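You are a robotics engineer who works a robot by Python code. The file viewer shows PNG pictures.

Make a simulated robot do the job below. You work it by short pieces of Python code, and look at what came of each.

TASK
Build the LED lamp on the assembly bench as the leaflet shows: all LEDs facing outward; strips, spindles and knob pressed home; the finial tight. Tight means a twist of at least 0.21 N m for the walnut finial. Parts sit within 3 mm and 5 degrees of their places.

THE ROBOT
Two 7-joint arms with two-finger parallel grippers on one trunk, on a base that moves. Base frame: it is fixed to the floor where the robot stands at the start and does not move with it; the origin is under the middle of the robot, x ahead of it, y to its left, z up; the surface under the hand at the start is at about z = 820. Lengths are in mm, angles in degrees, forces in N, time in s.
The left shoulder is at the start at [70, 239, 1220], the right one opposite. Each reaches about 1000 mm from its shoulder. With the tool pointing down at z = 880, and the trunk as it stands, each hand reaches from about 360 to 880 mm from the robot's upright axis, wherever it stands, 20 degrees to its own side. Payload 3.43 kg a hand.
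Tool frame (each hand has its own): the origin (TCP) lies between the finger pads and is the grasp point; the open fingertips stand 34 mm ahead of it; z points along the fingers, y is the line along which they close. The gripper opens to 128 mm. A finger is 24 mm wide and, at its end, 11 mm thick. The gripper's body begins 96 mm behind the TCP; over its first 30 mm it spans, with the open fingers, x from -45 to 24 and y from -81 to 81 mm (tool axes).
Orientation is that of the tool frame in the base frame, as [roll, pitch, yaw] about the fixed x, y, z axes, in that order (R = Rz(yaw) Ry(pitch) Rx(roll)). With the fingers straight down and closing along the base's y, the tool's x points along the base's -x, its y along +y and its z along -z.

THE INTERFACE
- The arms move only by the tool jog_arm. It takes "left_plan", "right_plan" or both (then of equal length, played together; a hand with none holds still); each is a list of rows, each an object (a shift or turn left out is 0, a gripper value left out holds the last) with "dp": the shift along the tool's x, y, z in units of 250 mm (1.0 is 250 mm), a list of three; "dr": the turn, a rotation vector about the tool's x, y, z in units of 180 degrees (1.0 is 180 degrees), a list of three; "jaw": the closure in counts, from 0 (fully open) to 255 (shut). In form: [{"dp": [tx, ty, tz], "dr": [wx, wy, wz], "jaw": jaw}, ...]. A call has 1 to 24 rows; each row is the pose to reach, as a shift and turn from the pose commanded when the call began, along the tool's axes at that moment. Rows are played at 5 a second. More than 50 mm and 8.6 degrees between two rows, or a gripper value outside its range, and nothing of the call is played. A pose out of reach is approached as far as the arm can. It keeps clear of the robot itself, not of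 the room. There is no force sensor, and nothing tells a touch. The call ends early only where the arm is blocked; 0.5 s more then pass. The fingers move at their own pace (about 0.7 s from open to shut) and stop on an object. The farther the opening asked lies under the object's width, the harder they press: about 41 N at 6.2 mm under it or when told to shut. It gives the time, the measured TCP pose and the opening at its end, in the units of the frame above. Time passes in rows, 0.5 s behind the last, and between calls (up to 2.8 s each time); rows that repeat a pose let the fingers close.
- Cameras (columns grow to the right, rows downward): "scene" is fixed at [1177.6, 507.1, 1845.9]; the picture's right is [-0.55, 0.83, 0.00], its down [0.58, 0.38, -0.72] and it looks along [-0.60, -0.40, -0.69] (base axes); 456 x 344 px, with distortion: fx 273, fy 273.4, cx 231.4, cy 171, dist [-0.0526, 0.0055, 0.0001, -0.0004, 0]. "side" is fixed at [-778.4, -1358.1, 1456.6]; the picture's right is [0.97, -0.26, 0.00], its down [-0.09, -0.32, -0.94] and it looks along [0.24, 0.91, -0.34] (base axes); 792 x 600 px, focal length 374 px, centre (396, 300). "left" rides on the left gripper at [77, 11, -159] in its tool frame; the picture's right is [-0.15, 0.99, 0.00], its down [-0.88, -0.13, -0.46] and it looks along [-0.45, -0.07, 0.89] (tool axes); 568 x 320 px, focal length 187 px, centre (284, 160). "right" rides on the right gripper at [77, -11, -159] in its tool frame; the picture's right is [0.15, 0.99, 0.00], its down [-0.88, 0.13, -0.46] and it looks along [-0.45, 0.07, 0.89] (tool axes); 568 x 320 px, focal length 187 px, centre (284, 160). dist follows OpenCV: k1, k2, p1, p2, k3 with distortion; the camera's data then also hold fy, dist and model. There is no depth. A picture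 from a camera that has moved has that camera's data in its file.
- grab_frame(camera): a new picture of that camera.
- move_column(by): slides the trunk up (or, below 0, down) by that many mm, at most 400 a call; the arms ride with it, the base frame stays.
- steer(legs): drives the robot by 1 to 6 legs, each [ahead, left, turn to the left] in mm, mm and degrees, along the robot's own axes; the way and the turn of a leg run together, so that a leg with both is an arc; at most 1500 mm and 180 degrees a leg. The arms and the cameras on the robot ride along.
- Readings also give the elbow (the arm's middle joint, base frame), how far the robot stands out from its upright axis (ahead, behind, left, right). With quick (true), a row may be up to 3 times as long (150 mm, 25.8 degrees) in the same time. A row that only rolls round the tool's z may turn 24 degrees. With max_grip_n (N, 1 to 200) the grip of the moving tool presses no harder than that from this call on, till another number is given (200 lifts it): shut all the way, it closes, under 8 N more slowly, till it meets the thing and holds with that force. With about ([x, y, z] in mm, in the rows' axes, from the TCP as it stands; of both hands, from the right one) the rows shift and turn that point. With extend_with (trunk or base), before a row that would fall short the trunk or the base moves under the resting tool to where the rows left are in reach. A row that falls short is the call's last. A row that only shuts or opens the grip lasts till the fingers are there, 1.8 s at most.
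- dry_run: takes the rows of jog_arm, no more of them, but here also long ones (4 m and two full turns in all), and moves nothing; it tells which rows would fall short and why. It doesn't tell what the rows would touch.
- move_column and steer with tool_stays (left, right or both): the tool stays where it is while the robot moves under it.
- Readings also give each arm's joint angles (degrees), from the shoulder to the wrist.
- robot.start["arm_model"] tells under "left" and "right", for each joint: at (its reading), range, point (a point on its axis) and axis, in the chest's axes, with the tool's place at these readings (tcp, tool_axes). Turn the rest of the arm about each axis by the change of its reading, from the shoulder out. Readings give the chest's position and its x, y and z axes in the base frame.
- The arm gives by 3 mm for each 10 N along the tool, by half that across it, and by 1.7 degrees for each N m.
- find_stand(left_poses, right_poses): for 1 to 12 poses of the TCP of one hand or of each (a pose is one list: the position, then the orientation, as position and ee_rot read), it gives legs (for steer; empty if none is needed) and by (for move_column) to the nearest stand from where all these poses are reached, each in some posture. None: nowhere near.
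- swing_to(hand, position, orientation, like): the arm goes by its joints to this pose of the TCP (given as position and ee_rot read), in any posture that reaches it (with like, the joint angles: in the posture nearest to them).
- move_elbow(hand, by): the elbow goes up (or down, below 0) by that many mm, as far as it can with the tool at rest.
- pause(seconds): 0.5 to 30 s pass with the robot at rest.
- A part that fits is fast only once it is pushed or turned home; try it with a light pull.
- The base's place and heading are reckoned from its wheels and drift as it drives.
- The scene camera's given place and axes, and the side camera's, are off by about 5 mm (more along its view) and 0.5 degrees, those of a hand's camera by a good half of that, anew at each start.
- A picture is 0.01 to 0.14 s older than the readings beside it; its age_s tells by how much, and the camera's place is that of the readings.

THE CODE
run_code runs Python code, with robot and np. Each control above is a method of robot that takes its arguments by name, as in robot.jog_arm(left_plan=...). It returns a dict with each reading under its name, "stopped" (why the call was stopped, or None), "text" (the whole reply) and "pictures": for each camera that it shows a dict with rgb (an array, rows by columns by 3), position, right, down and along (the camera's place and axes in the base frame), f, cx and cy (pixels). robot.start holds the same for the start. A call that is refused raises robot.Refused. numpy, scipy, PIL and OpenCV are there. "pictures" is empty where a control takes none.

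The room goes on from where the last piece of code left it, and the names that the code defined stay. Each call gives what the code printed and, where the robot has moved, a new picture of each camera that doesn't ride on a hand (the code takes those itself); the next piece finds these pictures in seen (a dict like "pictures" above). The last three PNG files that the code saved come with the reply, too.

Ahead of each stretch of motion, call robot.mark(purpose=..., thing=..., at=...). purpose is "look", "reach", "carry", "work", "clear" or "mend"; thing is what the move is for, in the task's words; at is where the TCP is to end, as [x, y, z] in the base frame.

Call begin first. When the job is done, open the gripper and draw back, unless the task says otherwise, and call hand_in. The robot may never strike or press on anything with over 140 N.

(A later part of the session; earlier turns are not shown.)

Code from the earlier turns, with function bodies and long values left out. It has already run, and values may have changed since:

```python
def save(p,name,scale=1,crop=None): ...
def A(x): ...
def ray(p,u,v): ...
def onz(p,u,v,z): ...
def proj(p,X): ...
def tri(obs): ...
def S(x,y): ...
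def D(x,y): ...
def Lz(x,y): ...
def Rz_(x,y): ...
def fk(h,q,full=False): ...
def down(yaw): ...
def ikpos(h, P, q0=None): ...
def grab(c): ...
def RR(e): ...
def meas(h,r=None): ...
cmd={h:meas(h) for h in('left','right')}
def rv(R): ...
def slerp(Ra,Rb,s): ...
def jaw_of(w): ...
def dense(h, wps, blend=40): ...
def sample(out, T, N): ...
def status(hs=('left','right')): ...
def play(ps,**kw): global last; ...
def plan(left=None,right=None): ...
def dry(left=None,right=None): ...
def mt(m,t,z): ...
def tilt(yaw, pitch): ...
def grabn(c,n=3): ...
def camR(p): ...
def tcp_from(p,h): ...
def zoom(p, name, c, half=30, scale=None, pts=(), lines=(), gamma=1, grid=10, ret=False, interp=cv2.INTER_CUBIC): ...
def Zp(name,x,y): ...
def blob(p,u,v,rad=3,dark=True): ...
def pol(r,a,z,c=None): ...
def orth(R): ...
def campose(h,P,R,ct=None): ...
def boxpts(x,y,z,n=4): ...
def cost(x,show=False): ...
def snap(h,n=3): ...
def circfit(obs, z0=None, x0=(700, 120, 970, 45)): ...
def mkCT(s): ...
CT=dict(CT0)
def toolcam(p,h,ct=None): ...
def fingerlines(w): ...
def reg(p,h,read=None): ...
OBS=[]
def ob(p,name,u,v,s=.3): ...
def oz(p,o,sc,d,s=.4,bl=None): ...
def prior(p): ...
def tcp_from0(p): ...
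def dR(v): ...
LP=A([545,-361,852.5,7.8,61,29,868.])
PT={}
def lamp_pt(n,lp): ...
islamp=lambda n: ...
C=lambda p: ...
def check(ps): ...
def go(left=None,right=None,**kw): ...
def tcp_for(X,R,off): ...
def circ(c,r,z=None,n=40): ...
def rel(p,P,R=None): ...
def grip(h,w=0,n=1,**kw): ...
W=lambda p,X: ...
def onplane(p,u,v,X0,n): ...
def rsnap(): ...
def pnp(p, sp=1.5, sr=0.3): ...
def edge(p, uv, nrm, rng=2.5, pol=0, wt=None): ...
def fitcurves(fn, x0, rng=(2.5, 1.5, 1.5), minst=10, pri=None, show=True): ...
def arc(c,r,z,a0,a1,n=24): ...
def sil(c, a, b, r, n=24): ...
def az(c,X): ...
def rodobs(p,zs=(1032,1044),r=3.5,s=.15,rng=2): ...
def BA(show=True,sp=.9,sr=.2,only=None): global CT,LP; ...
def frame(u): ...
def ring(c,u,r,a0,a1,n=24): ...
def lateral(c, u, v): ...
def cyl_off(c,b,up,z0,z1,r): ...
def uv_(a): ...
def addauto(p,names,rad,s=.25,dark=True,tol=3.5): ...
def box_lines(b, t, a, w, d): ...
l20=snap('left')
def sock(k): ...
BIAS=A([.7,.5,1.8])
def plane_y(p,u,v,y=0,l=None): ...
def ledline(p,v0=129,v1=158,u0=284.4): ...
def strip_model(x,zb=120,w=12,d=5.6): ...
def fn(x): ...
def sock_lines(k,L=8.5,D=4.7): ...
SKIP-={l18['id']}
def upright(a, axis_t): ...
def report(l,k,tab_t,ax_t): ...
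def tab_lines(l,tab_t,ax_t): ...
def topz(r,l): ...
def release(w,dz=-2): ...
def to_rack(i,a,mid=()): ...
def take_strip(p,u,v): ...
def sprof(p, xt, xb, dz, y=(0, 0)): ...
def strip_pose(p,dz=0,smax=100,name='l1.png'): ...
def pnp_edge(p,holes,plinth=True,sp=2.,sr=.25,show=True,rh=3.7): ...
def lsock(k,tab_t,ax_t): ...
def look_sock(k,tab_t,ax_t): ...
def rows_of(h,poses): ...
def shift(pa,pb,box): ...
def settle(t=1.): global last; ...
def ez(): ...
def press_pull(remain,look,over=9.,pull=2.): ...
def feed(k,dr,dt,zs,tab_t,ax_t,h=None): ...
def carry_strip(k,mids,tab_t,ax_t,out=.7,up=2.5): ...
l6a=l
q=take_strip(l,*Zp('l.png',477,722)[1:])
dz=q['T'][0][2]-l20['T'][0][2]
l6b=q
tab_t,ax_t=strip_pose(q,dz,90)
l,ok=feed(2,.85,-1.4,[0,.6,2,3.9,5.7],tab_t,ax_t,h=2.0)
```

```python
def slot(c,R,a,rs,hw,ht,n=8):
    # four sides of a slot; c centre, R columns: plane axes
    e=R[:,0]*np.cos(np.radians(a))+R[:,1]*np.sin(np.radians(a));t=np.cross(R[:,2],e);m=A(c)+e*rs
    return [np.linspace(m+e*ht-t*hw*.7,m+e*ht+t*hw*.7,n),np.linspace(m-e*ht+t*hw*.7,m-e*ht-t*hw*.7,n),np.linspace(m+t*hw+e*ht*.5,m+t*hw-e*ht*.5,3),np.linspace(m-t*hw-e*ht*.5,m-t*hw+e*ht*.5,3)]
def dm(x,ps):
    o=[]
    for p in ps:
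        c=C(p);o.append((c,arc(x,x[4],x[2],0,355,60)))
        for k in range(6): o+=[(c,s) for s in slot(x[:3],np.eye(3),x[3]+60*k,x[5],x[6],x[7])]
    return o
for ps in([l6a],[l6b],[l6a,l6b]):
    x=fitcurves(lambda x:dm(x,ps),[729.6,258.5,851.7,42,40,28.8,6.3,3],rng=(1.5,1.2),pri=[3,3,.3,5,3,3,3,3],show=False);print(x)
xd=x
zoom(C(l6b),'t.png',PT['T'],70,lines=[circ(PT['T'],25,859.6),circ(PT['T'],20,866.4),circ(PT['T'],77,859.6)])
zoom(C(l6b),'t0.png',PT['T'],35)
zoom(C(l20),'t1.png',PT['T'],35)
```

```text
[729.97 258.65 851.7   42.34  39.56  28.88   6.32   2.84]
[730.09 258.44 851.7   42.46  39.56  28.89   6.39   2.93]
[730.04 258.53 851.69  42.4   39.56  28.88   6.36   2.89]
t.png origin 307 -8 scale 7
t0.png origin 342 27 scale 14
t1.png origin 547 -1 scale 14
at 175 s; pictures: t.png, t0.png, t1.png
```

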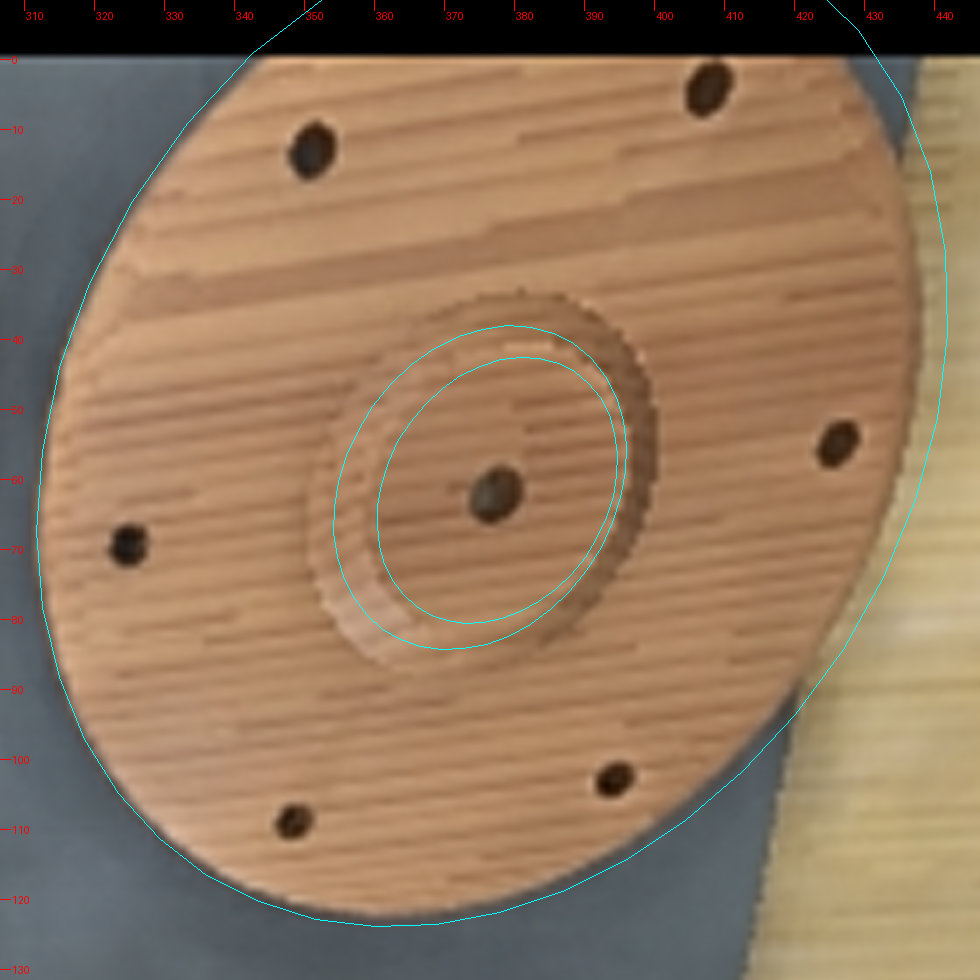

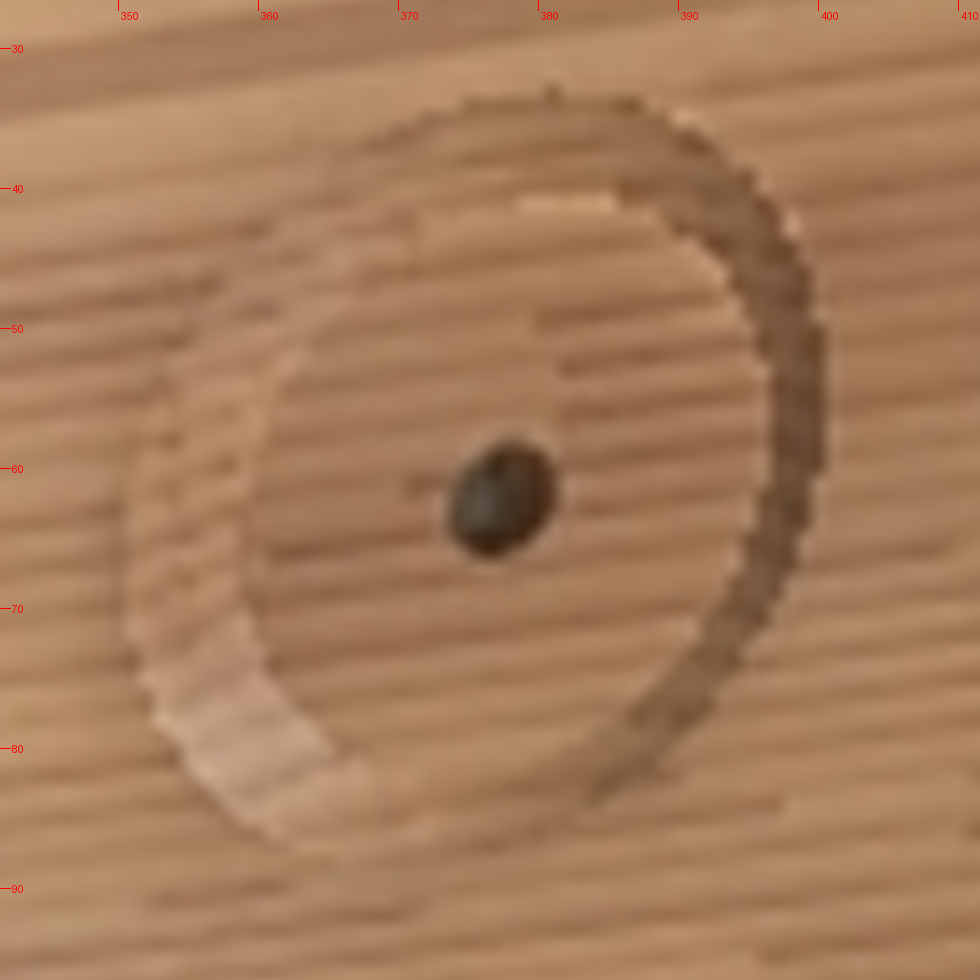

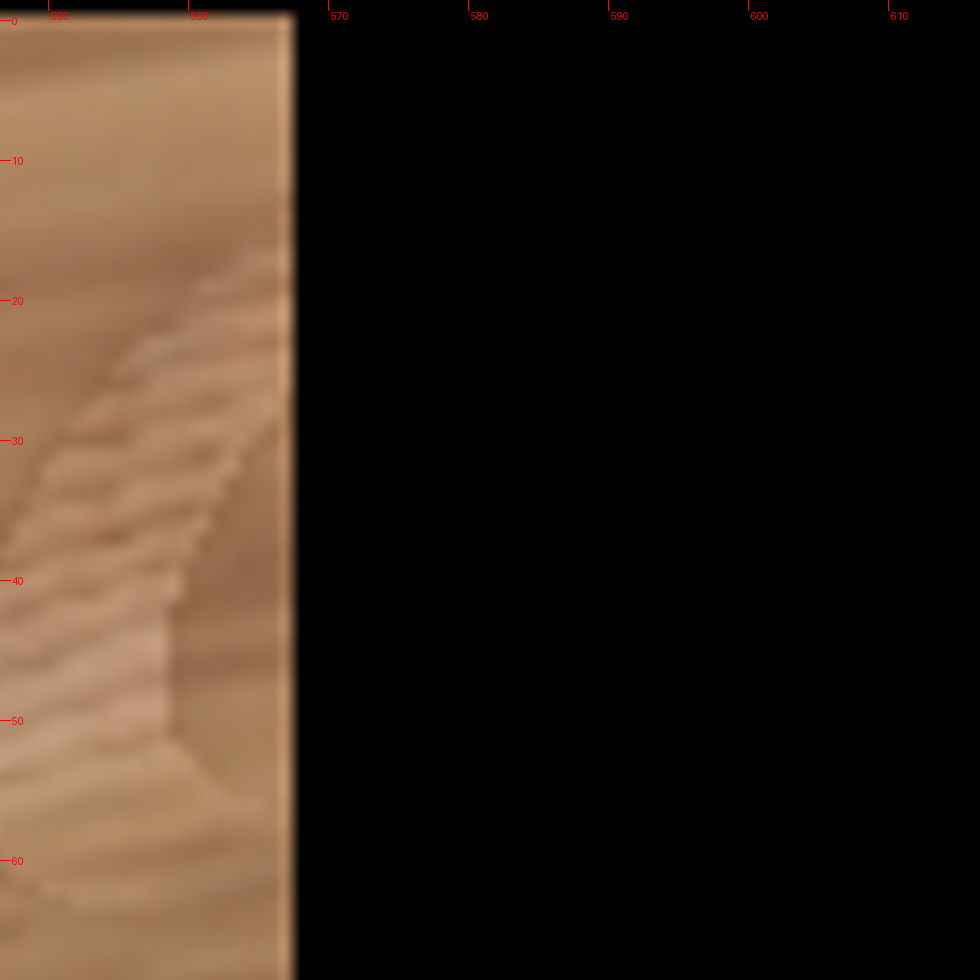

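```python
p0=cmd['left'][0];a=158
robot.mark(purpose='clear',thing='LED strip',at=list(p0+[0,0,80]))
release(21)
go(left=[dict(p=p0+uv_(a)*3+[0,0,15],v=25,b=6),dict(p=p0+uv_(a)*5+[0,0,48],b=10),dict(p=p0+uv_(a)*4+uv_(68)*5+[0,0,95],R=down(-20),w=100)])
l=snap('left');addauto(l,['H1','H2','H3','H4'],3,.2);pnp(l);l7=l
tops=[pol(28.84,38.02+60*k,993.5,LP) for k in range(6)]
zoom(C(l),'l.png',[LP[0],LP[1],960],48,pts=tops+[[LP[0],LP[1],1049]])
r_=rsnap();pnp(r_);r7=r_
zoom(C(r_),'r.png',[LP[0],LP[1],1005],(55,40),pts=tops+[[LP[0],LP[1],1049]])
```

```text
left [ 514.1 -349.7  988.3] [179.8  -1.1 158. ] w 20.8 err [-1.11 -1.01 -1.91] [ 0.25  0.07 -0.02] q [  74.6   15.2  -84.8   99.5 -103.6   93.5  -83.5] elb [ 647.9  -34.4 1215.6]
left [ 515.  -346.1 1085. ] [179.8  -0.3 160. ] w 99.7 err [ 1.63 -3.54 -2.21] [ 0.29  0.21 -0.  ] q [ 82.   15.5 -79.7 102.8 -95.6  99.6 -78.6] elb [ 656.9  -41.5 1270.6]
H1 [-0.2 -0.1] H2 [-0.6 -0. ] H3 [-0.5  0.1] H4 [-0.3  0.2] 
pnp left [ 0.24  0.41 -0.21  0.09 -0.03 -0.24] res [[-0.1, 0.0], [0.1, 0.0], [-0.0, 0.0], [-0.0, -0.1]]
l.png origin 236 96 scale 10
H3 [ 0.2 -0. ] H4 [0.2 0.4] H5 [ 0.5 -0.3] 
pnp right [-0.68  0.26 -0.35 -0.01  0.04 -0.33] res [[-0.0, 0.0], [0.1, -0.3], [-0.1, 0.3]]
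r.png origin 399 63 scale 9
at 177 s; pictures: scene, side, l.png, r.png
```

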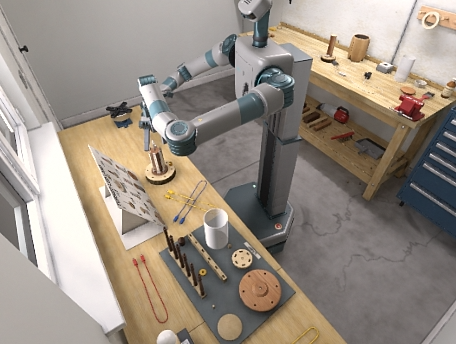

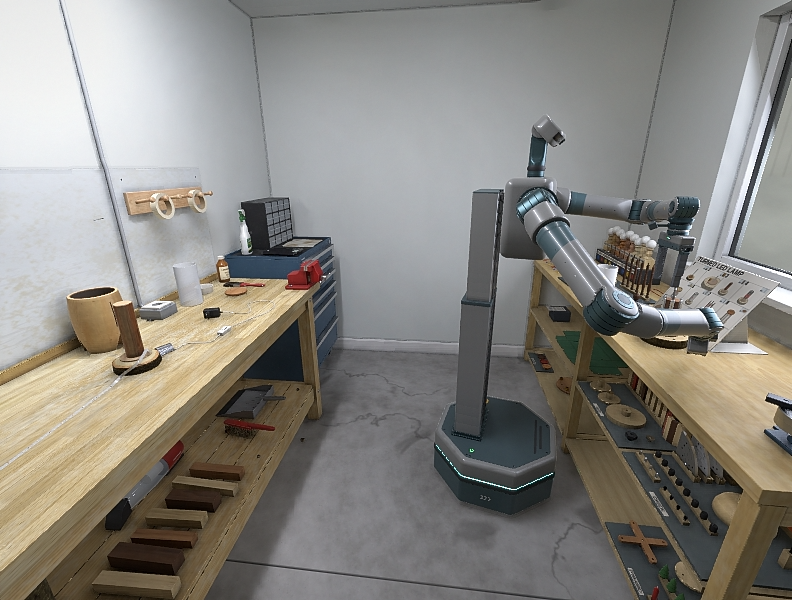

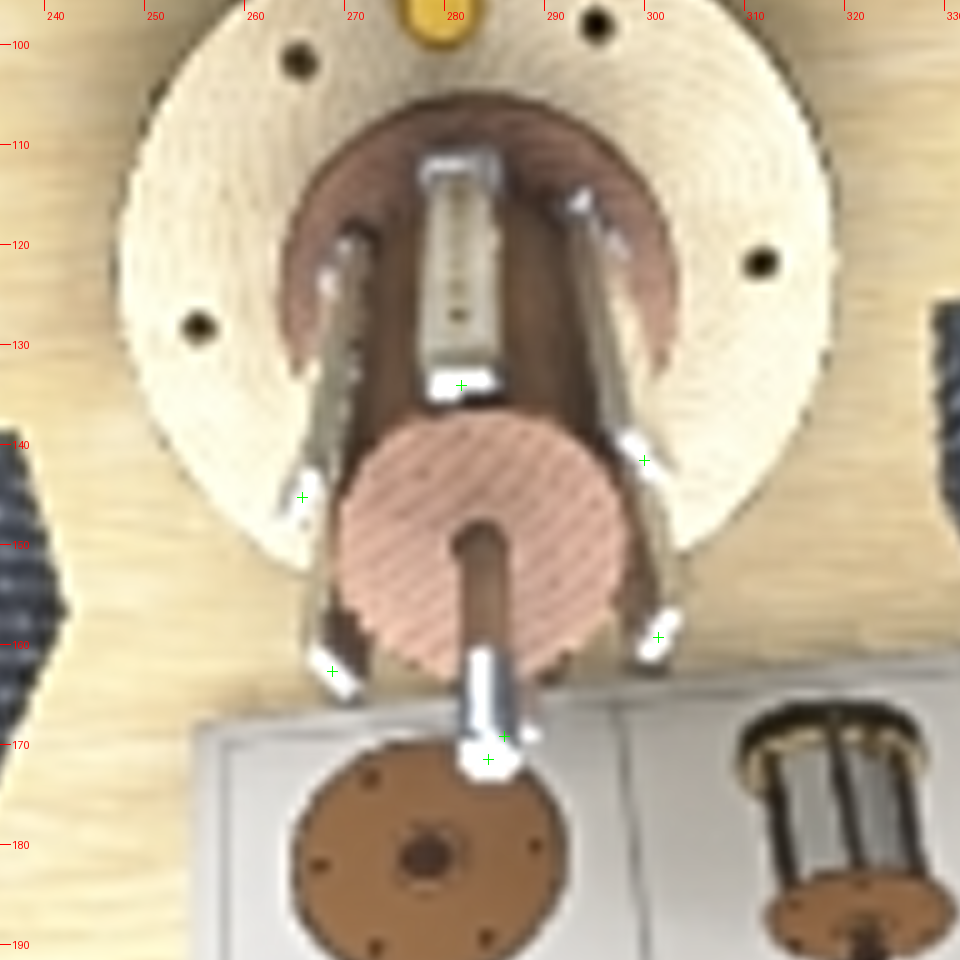

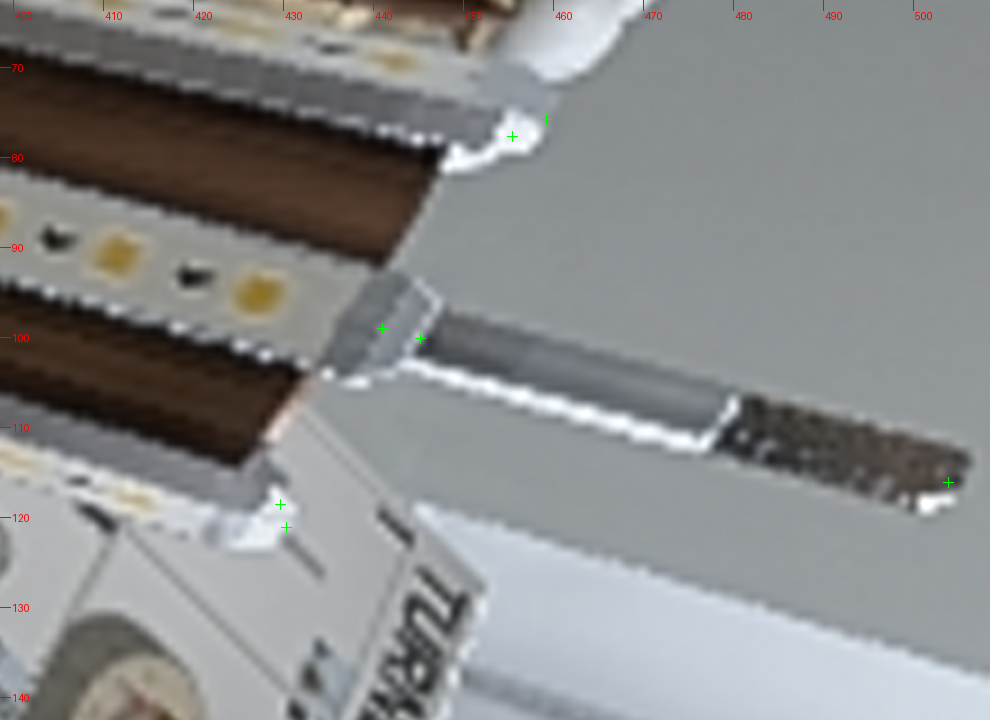

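```python
Rd=down(42.4);Dc=A([730.04,258.5,851.7])
pre=A([Dc[0],Dc[1],915])+BIAS+[0,.7,0]
robot.mark(purpose='reach',thing='slotted disc',at=list(pre))
go(left=[dict(p=[712,205,1075],R=down(36),b=60),dict(p=pre+[0,-2,70],R=Rd,b=30),dict(p=pre,v=30)])
l=snap('left');addauto(l,['T1','T2','T3'],4.5,.15);addauto(l,['T'],6,.2);addauto(l,['Da','Db','Dc','Dd','De','Df'],8,.2);pnp(l);l8=l
save(l,'full.png',2)
zoom(C(l),'l.png',Dc,60,lines=[circ(Dc,39.56)])
```

```text
left [729.2 261.4 915.8] [ 179.9    0.  -137.8] w 99.7 err [-1.54  1.7  -1.  ] [ 0.07  0.07 -0.2 ] q [ 56.2  92.7 -85.7 108.2 -98.7  61.7 -84.7] elb [ 524.   476.2 1317.1]
T1 [-0.4 -1.6] T2 far T3 [-0.   0.5] 
T far 
Da [-0.4 -2. ] Db [ 0.1 -1.7] Dc [0.4 3.1] Dd [-1.5 -0.7] De [-0.2 -1.8] Df [-0.5 -1.9] 
pnp left [ 2.31  1.98 -1.28 -0.18  0.52  0.01] res [[0.2, 0.9], [-0.0, -0.2], [0.2, 0.2], [-0.3, 0.2], [-0.7, -4.3], [1.0, -0.6], [-0.4, 0.1], [0.0, -0.0]]
l.png origin 222 71 scale 8
at 182 s; pictures: scene, side, full.png, l.png
```

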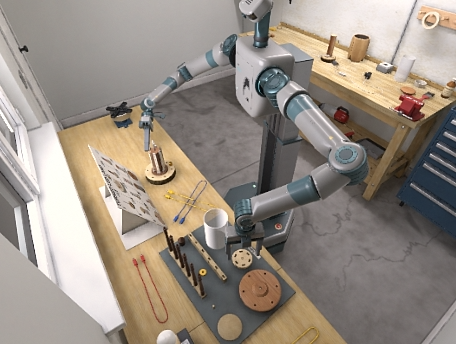

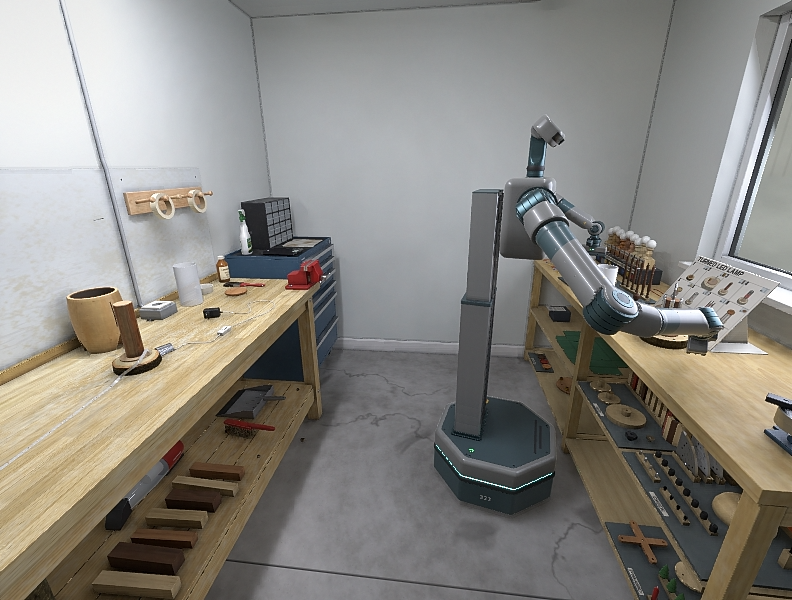

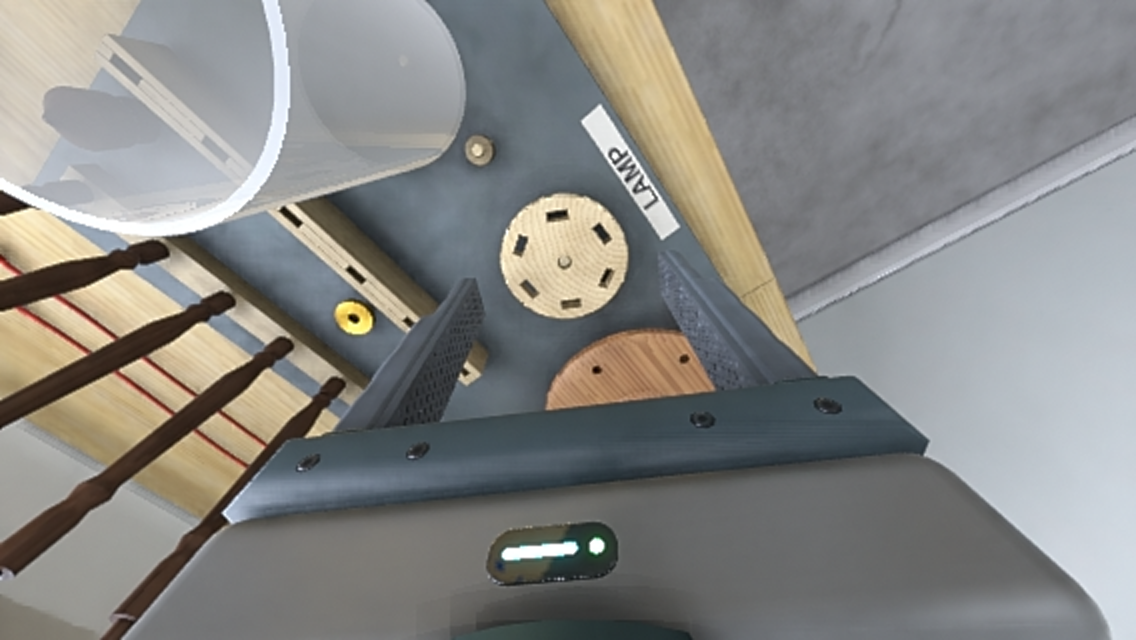

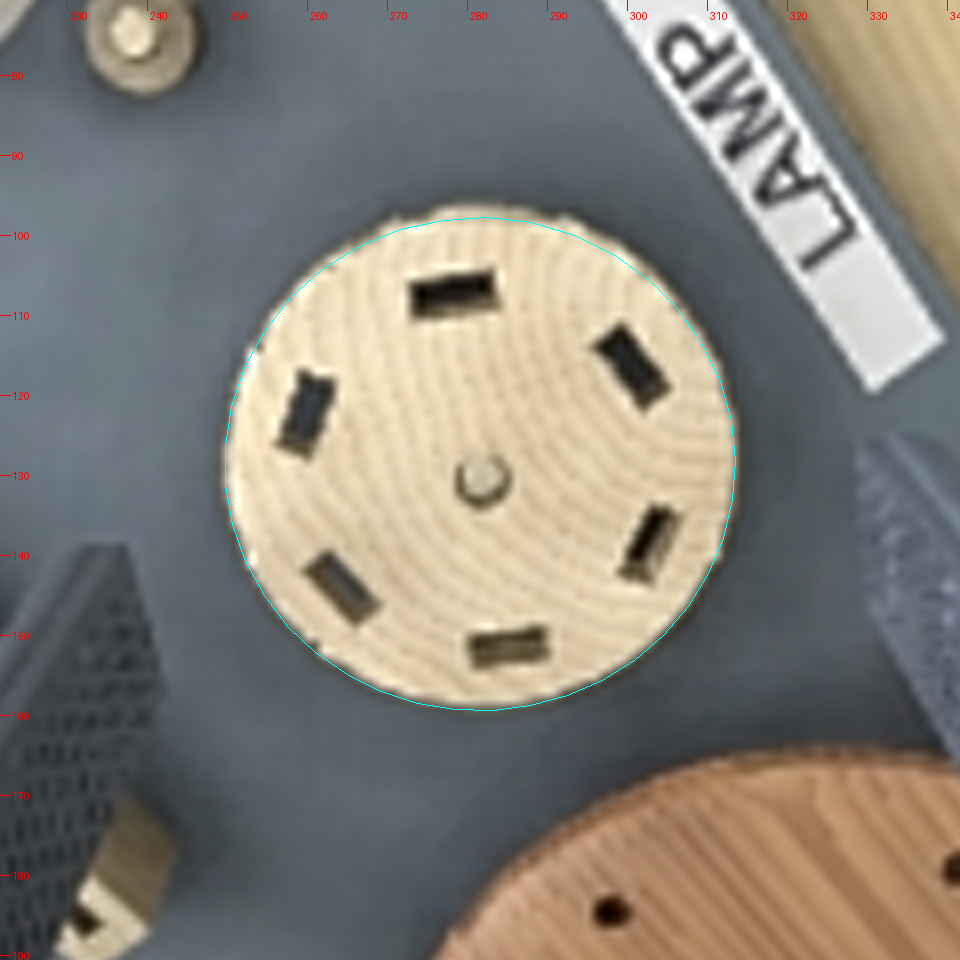

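```python
OBS[:]=[o for o in OBS if o[0]!=l['id']];SKIP.add(l['id'])
def disc_tool(p,x0,pri=(5,5,5,.3,.3,5),show='l.png',far=(60,300)):
    # x: centre of the top face (tool frame), tilts about tool x,y, turn
    tc=toolcam(p,'left',CT)
    def fn(x):
        R=dR([x[3],x[4],x[5]]);o=[(tc,x[:3]+arc([0,0],39.56,0,far[0]+40,far[1]-40,30)@R.T)]
        for k in range(6): o+=[(tc,s) for s in slot(x[:3],R,60*k,28.88,6.36,2.89)]
        return o
    x=fitcurves(fn,x0,rng=(2.5,1.5,1.2),pri=pri,show=False);print('disc in tool',x)
    if show: zoom(tc,show,x[:3],48,lines=[c[1] for c in fn(x)]+[circ(x[:3],4.3),circ(x[:3],39.56)])
    return x
xt=disc_tool(l,[-2.5,-1,63,0,0,0])
print(prior(l))
```

```text
disc in tool [-1.99  1.2  63.17 -0.67  0.05  2.34]
l.png origin 237 87 scale 10
(array([729.72, 260.94, 916.3 ]), array([[-0.74, -0.67, -0.  ],
       [-0.67,  0.74,  0.  ],
       [ 0.  ,  0.  , -1.  ]]))
at 182 s; pictures: l.png
```

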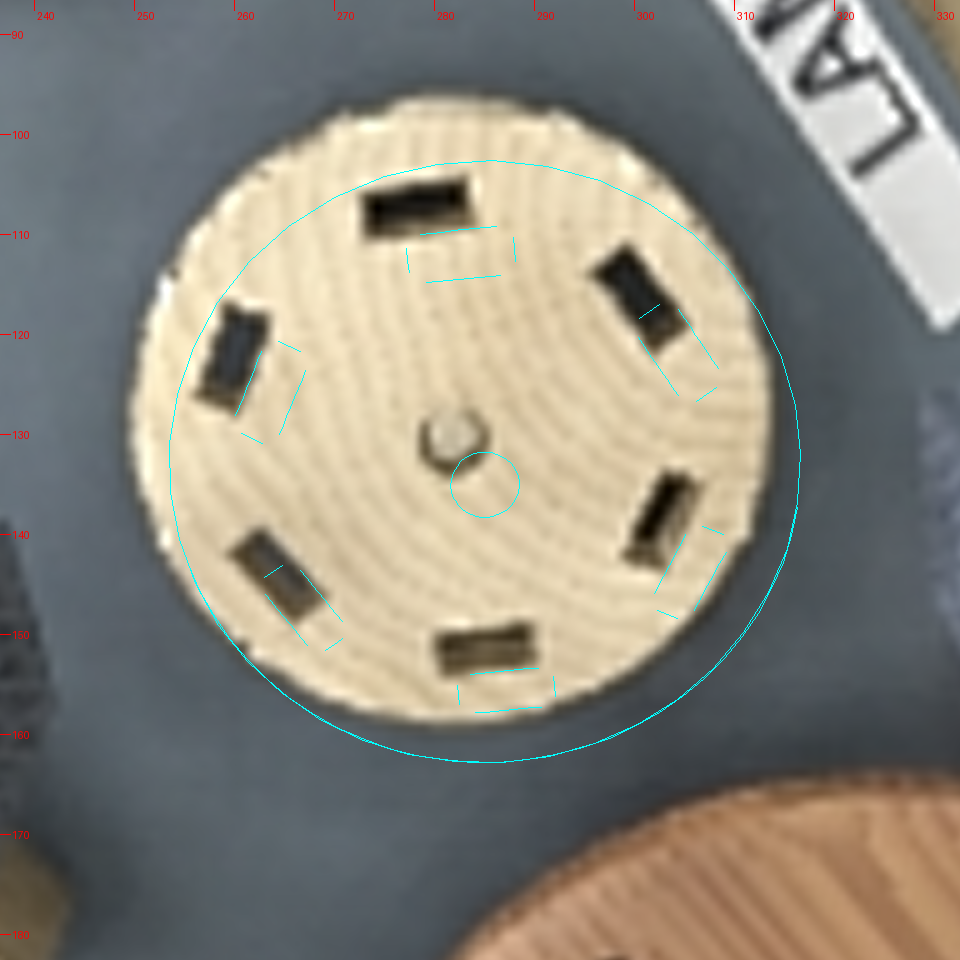

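```python
tc=toolcam(l,'left',CT);X0=onplane(tc,281.8,130.5,[0,0,63.5],A([0,0,1.]));print(X0)
xt=disc_tool(l,[*X0,0,0,0])
print(CT['left'][0])
```

```text
[ 4.38 -1.99 63.5 ]
disc in tool [ 3.72 -2.1  64.75  0.26  0.27 -0.12]
l.png origin 234 83 scale 10
[  77.82    9.86 -159.77]
at 182 s; pictures: l.png
```

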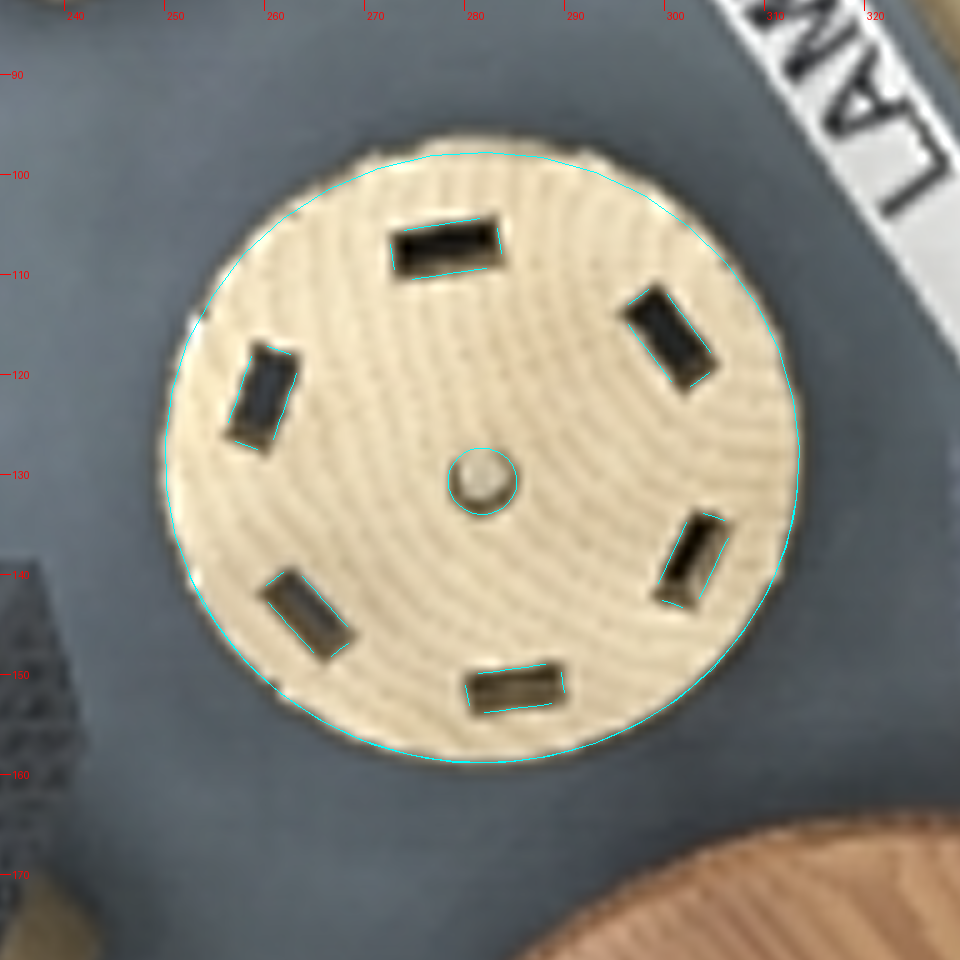

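```python
p0,R0=cmd['left'];Pg=p0+R0@A([3.6,-2.1,48.3])
robot.mark(purpose='reach',thing='slotted disc',at=list(Pg))
go(left=[dict(p=Pg+[0,0,28],v=22,b=8,w=96),dict(p=Pg,v=16,w=90)]);grip('left',0)
l=snap('left');SKIP.add(l['id']);l9=l
xt=disc_tool(l,[0,0,16.4,0,0,0])
```

```text
left [729.9 256.4 867.8] [ 179.6   -0.1 -137.7] w 89.7 err [ 0.4   0.68 -0.7 ] [ 0.23  0.34 -0.1 ] q [  52.5   88.8  -88.   104.7 -101.    56.3  -83.2] elb [ 542.2  463.5 1299.3]
left [729.4 256.9 867.9] [ 179.5    0.  -137.7] w 78.4 err [-0.1   1.18 -0.6 ] [ 0.37  0.34 -0.1 ] q [  52.4   88.9  -87.9  104.9 -101.3   56.4  -82.9] elb [ 541.4  461.6 1301.1]
disc in tool [-0.21 -0.04 15.92  0.87  0.37  0.66]
l.png origin 236 101 scale 10
at 185 s; pictures: scene, side, l.png
```

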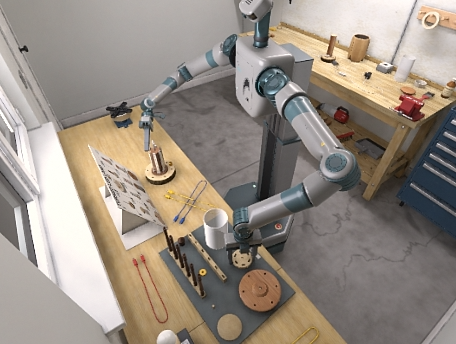

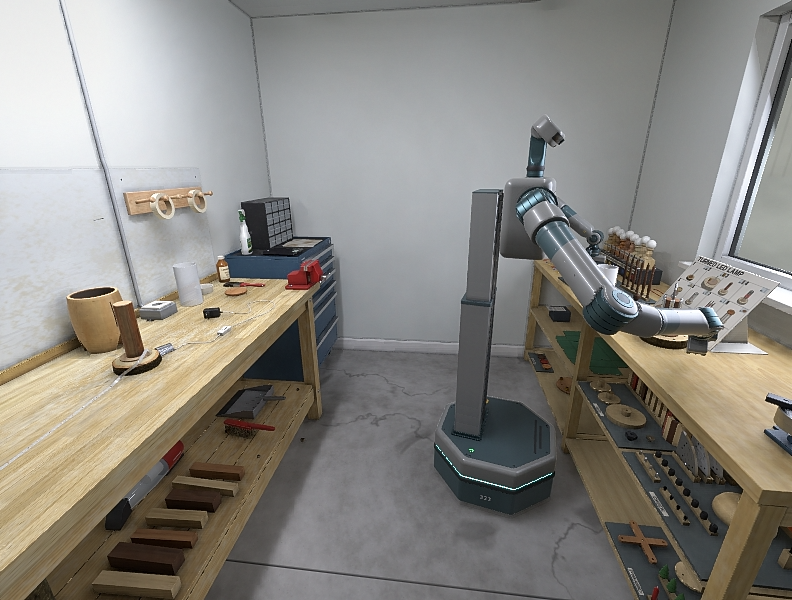

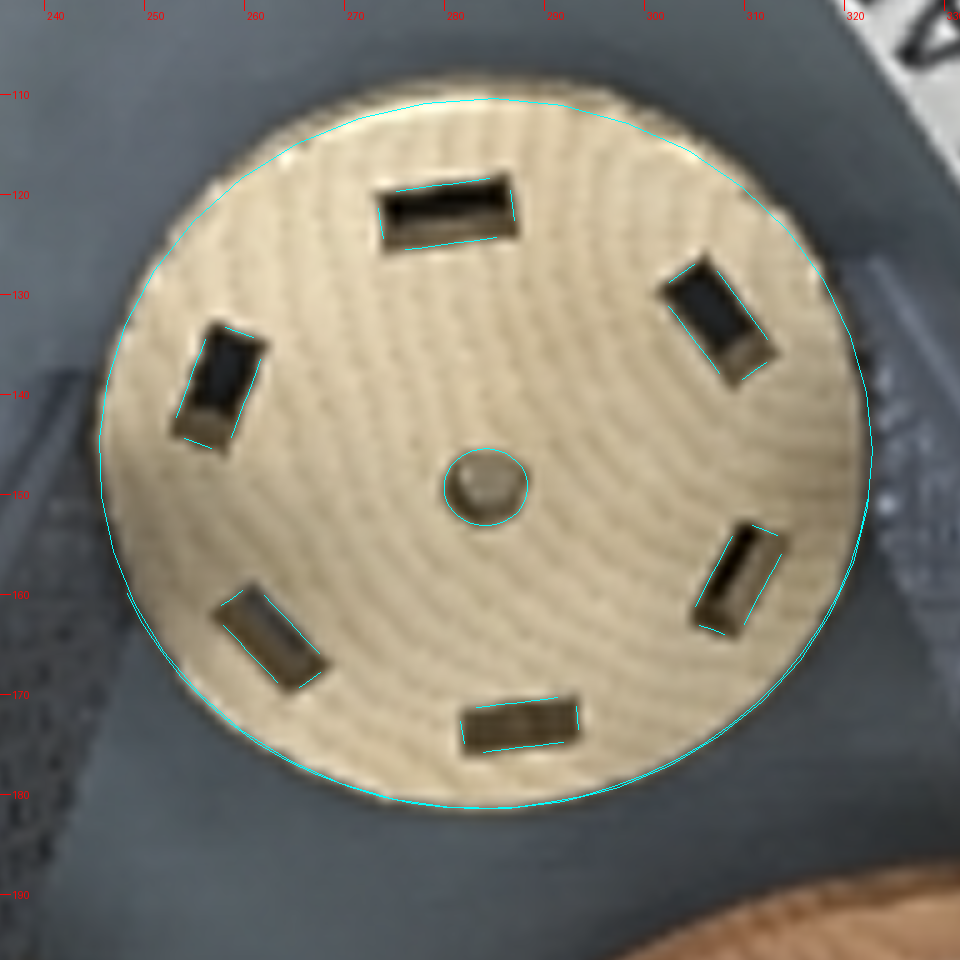

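```python
p0=cmd['left'][0];Rt=down(-21.0);Pt=A([LP[0],LP[1],1078.5])+BIAS-A([.3,.4,0])
robot.mark(purpose='carry',thing='slotted disc',at=list(Pt))
go(left=[dict(p=p0+[0,0,22],v=10,b=5),dict(p=p0+[0,0,150],b=40),dict(p=[700,190,1085],R=down(32),b=60),dict(p=Pt+[6,25,22],R=Rt,b=20),dict(p=Pt,v=12)])
settle()
def look_disc(x0,hs=('H1','H2','H3','H4')):
    l=snap('left');SKIP.add(l['id']);xt=disc_tool(l,x0,show=None);addauto(l,hs,3,.2,tol=2.5);pnp(l)
    R=l['T'][1]@dR(xt[3:]);c=W(l,xt[:3]);print('disc top - axis',c-[LP[0],LP[1],0],'turn',np.degrees(np.arctan2(R[1,0],R[0,0]))-158.02,'tilt',np.degrees(R[:2,2]))
    r_=rsnap();pnp(r_);SKIP.add(r_['id'])
    zoom(C(l),'l.png',(284,135),48,pts=[[LP[0],LP[1],1049]],lines=[circ(lamp_pt('H%d'%j,LP),3.6) for j in range(6)])
    zoom(C(r_),'r.png',c-[0,0,10],(45,55),lines=[circ(c,39.56),circ(c-[0,0,10],39.56),circ(c-[0,0,10],4.3),[[LP[0],LP[1],990],[LP[0],LP[1],1049]]])
    return l,r_,xt,c
l,r_,xt,c=look_disc(xt)
```

```text
left [ 549.  -361.9 1077.2] [179.6  -0.2 159. ] w 78.4 err [-0.63 -0.19 -3.1 ] [ 0.45  0.04 -0.  ] q [ 83.4  15.4 -82.6  96.  -95.8  96.4 -85.9] elb [ 660.   -37.8 1281.3]
left [ 549.  -361.8 1077.2] [179.6  -0.2 159. ] w 78.4 err [-0.63 -0.09 -3.1 ] [ 0.45  0.04 -0.  ] q [ 83.4  15.4 -82.6  96.  -95.8  96.4 -85.9] elb [ 660.   -37.8 1281.3]
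disc in tool [-0.13 -0.08 15.77  0.91  0.23  0.54]
H1 [0.1 0.2] H2 [-0.2  0.4] H3 [-0.1  0.7] H4 [0.1 0.7] 
pnp left [-0.49  0.15 -0.12  0.05  0.07 -0.36] res [[-0.1, 0.1], [0.1, 0.0], [-0.0, -0.1], [-0.0, -0.0]]
disc top - axis [  -0.28    0.05 1062.95] turn 0.04231667257806748 tilt [-0.67 -0.45]
H3 [-0.1  0.3] H4 [-0.1  0.5] H5 [ 0.2 -0.2] 
pnp right [-0.85  0.42  0.    0.    0.01 -0.29] res [[-0.0, 0.0], [0.1, -0.2], [-0.1, 0.3]]
l.png origin 236 87 scale 10
r.png origin 464 62 scale 9
at 192 s; pictures: scene, side, l.png, r.png
```

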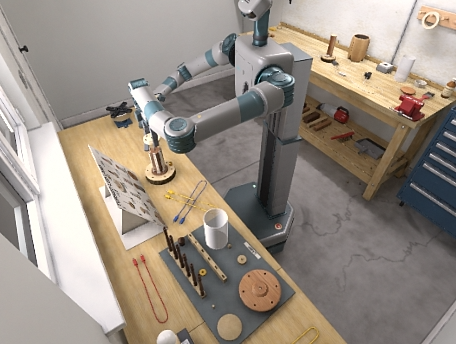

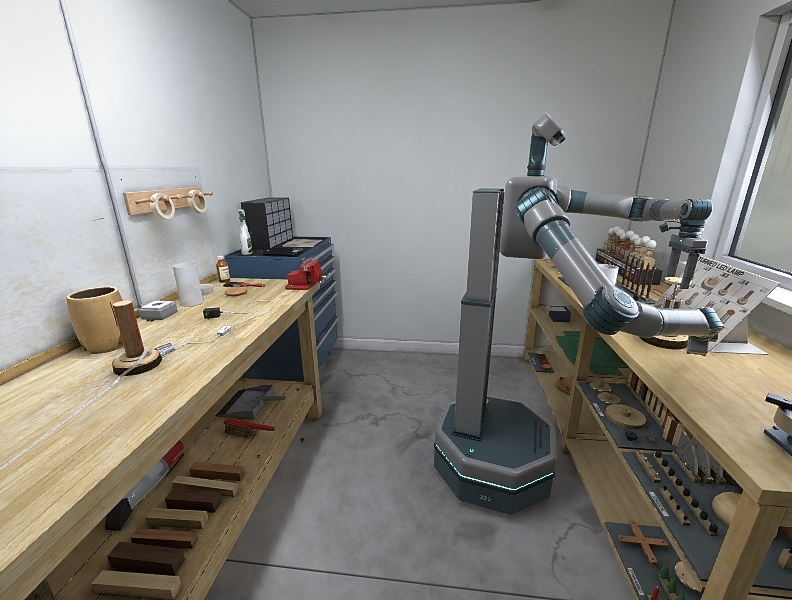

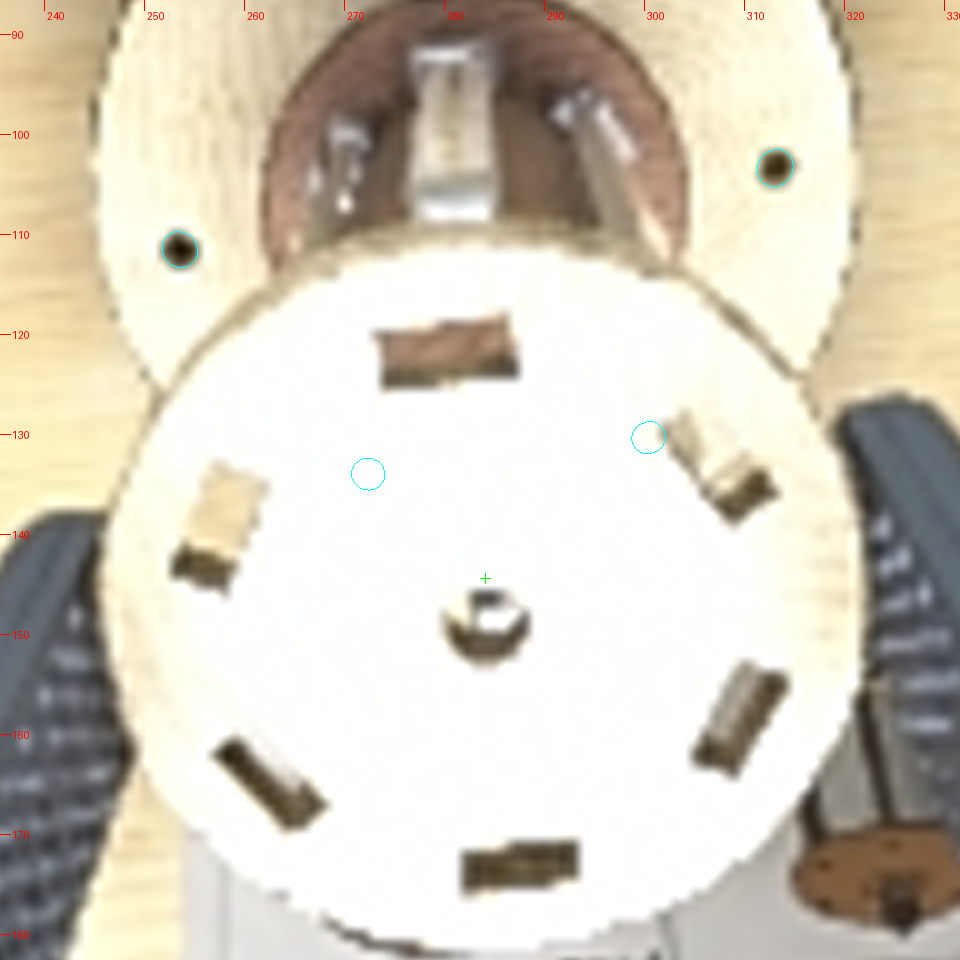

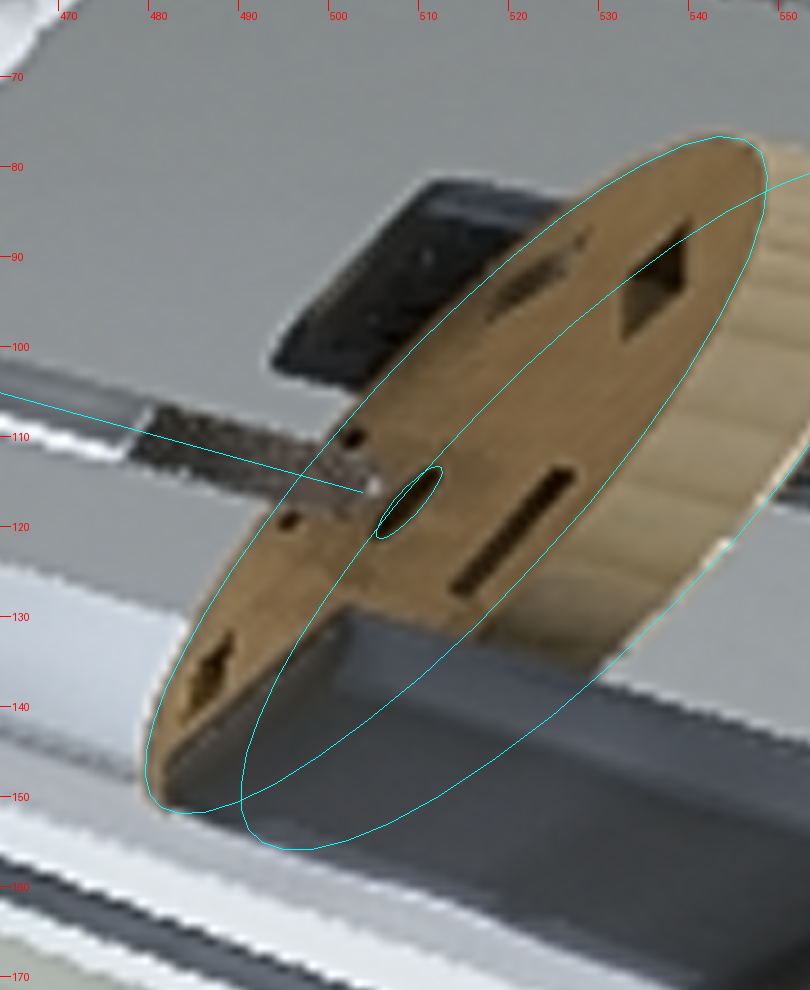

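```python
p0,R0=cmd['left'];P1=p0+[.15,-.1,-28.5]
robot.mark(purpose='carry',thing='slotted disc',at=[LP[0],LP[1],1012.5])
go(left=[dict(p=p0+[.15,-.1,-4],v=3,b=0),dict(p=P1+[0,0,7],v=7,b=0),dict(p=P1,v=3)])
l,r_,xt,c=look_disc(xt)
```

```text
left [ 547.9 -363.2 1052. ] [179.6  -0.1 159. ] w 78.4 err [-1.88 -1.39  0.2 ] [ 0.41 -0.05 -0.  ] q [ 81.5  15.4 -83.9  95.6 -97.9  94.7 -86.4] elb [ 657.5  -39.7 1268.7]
disc in tool [-0.2  -0.13 15.89  0.95  0.14  0.55]
H1 [-0.  -0.1] H2 [-0.3  0.3] H3 [-0.1  0.6] H4 [0.1 0.5] 
pnp left [-0.41  0.14  0.54  0.04  0.04 -0.41] res [[-0.1, 0.1], [0.1, -0.0], [-0.0, -0.1], [-0.0, 0.0]]
disc top - axis [  -0.65   -0.39 1037.44] turn -0.028688934714523384 tilt [-0.55 -0.52]
H3 [-0.1  0.7] H4 [0.  0.5] H5 [ 0.2 -0. ] 
pnp right [-1.32  0.    0.2   0.01  0.05 -0.17] res [[0.0, -0.0], [0.1, -0.1], [-0.1, 0.2]]
l.png origin 236 87 scale 10
r.png origin 433 55 scale 9
at 194 s; pictures: scene, side, l.png, r.png
```

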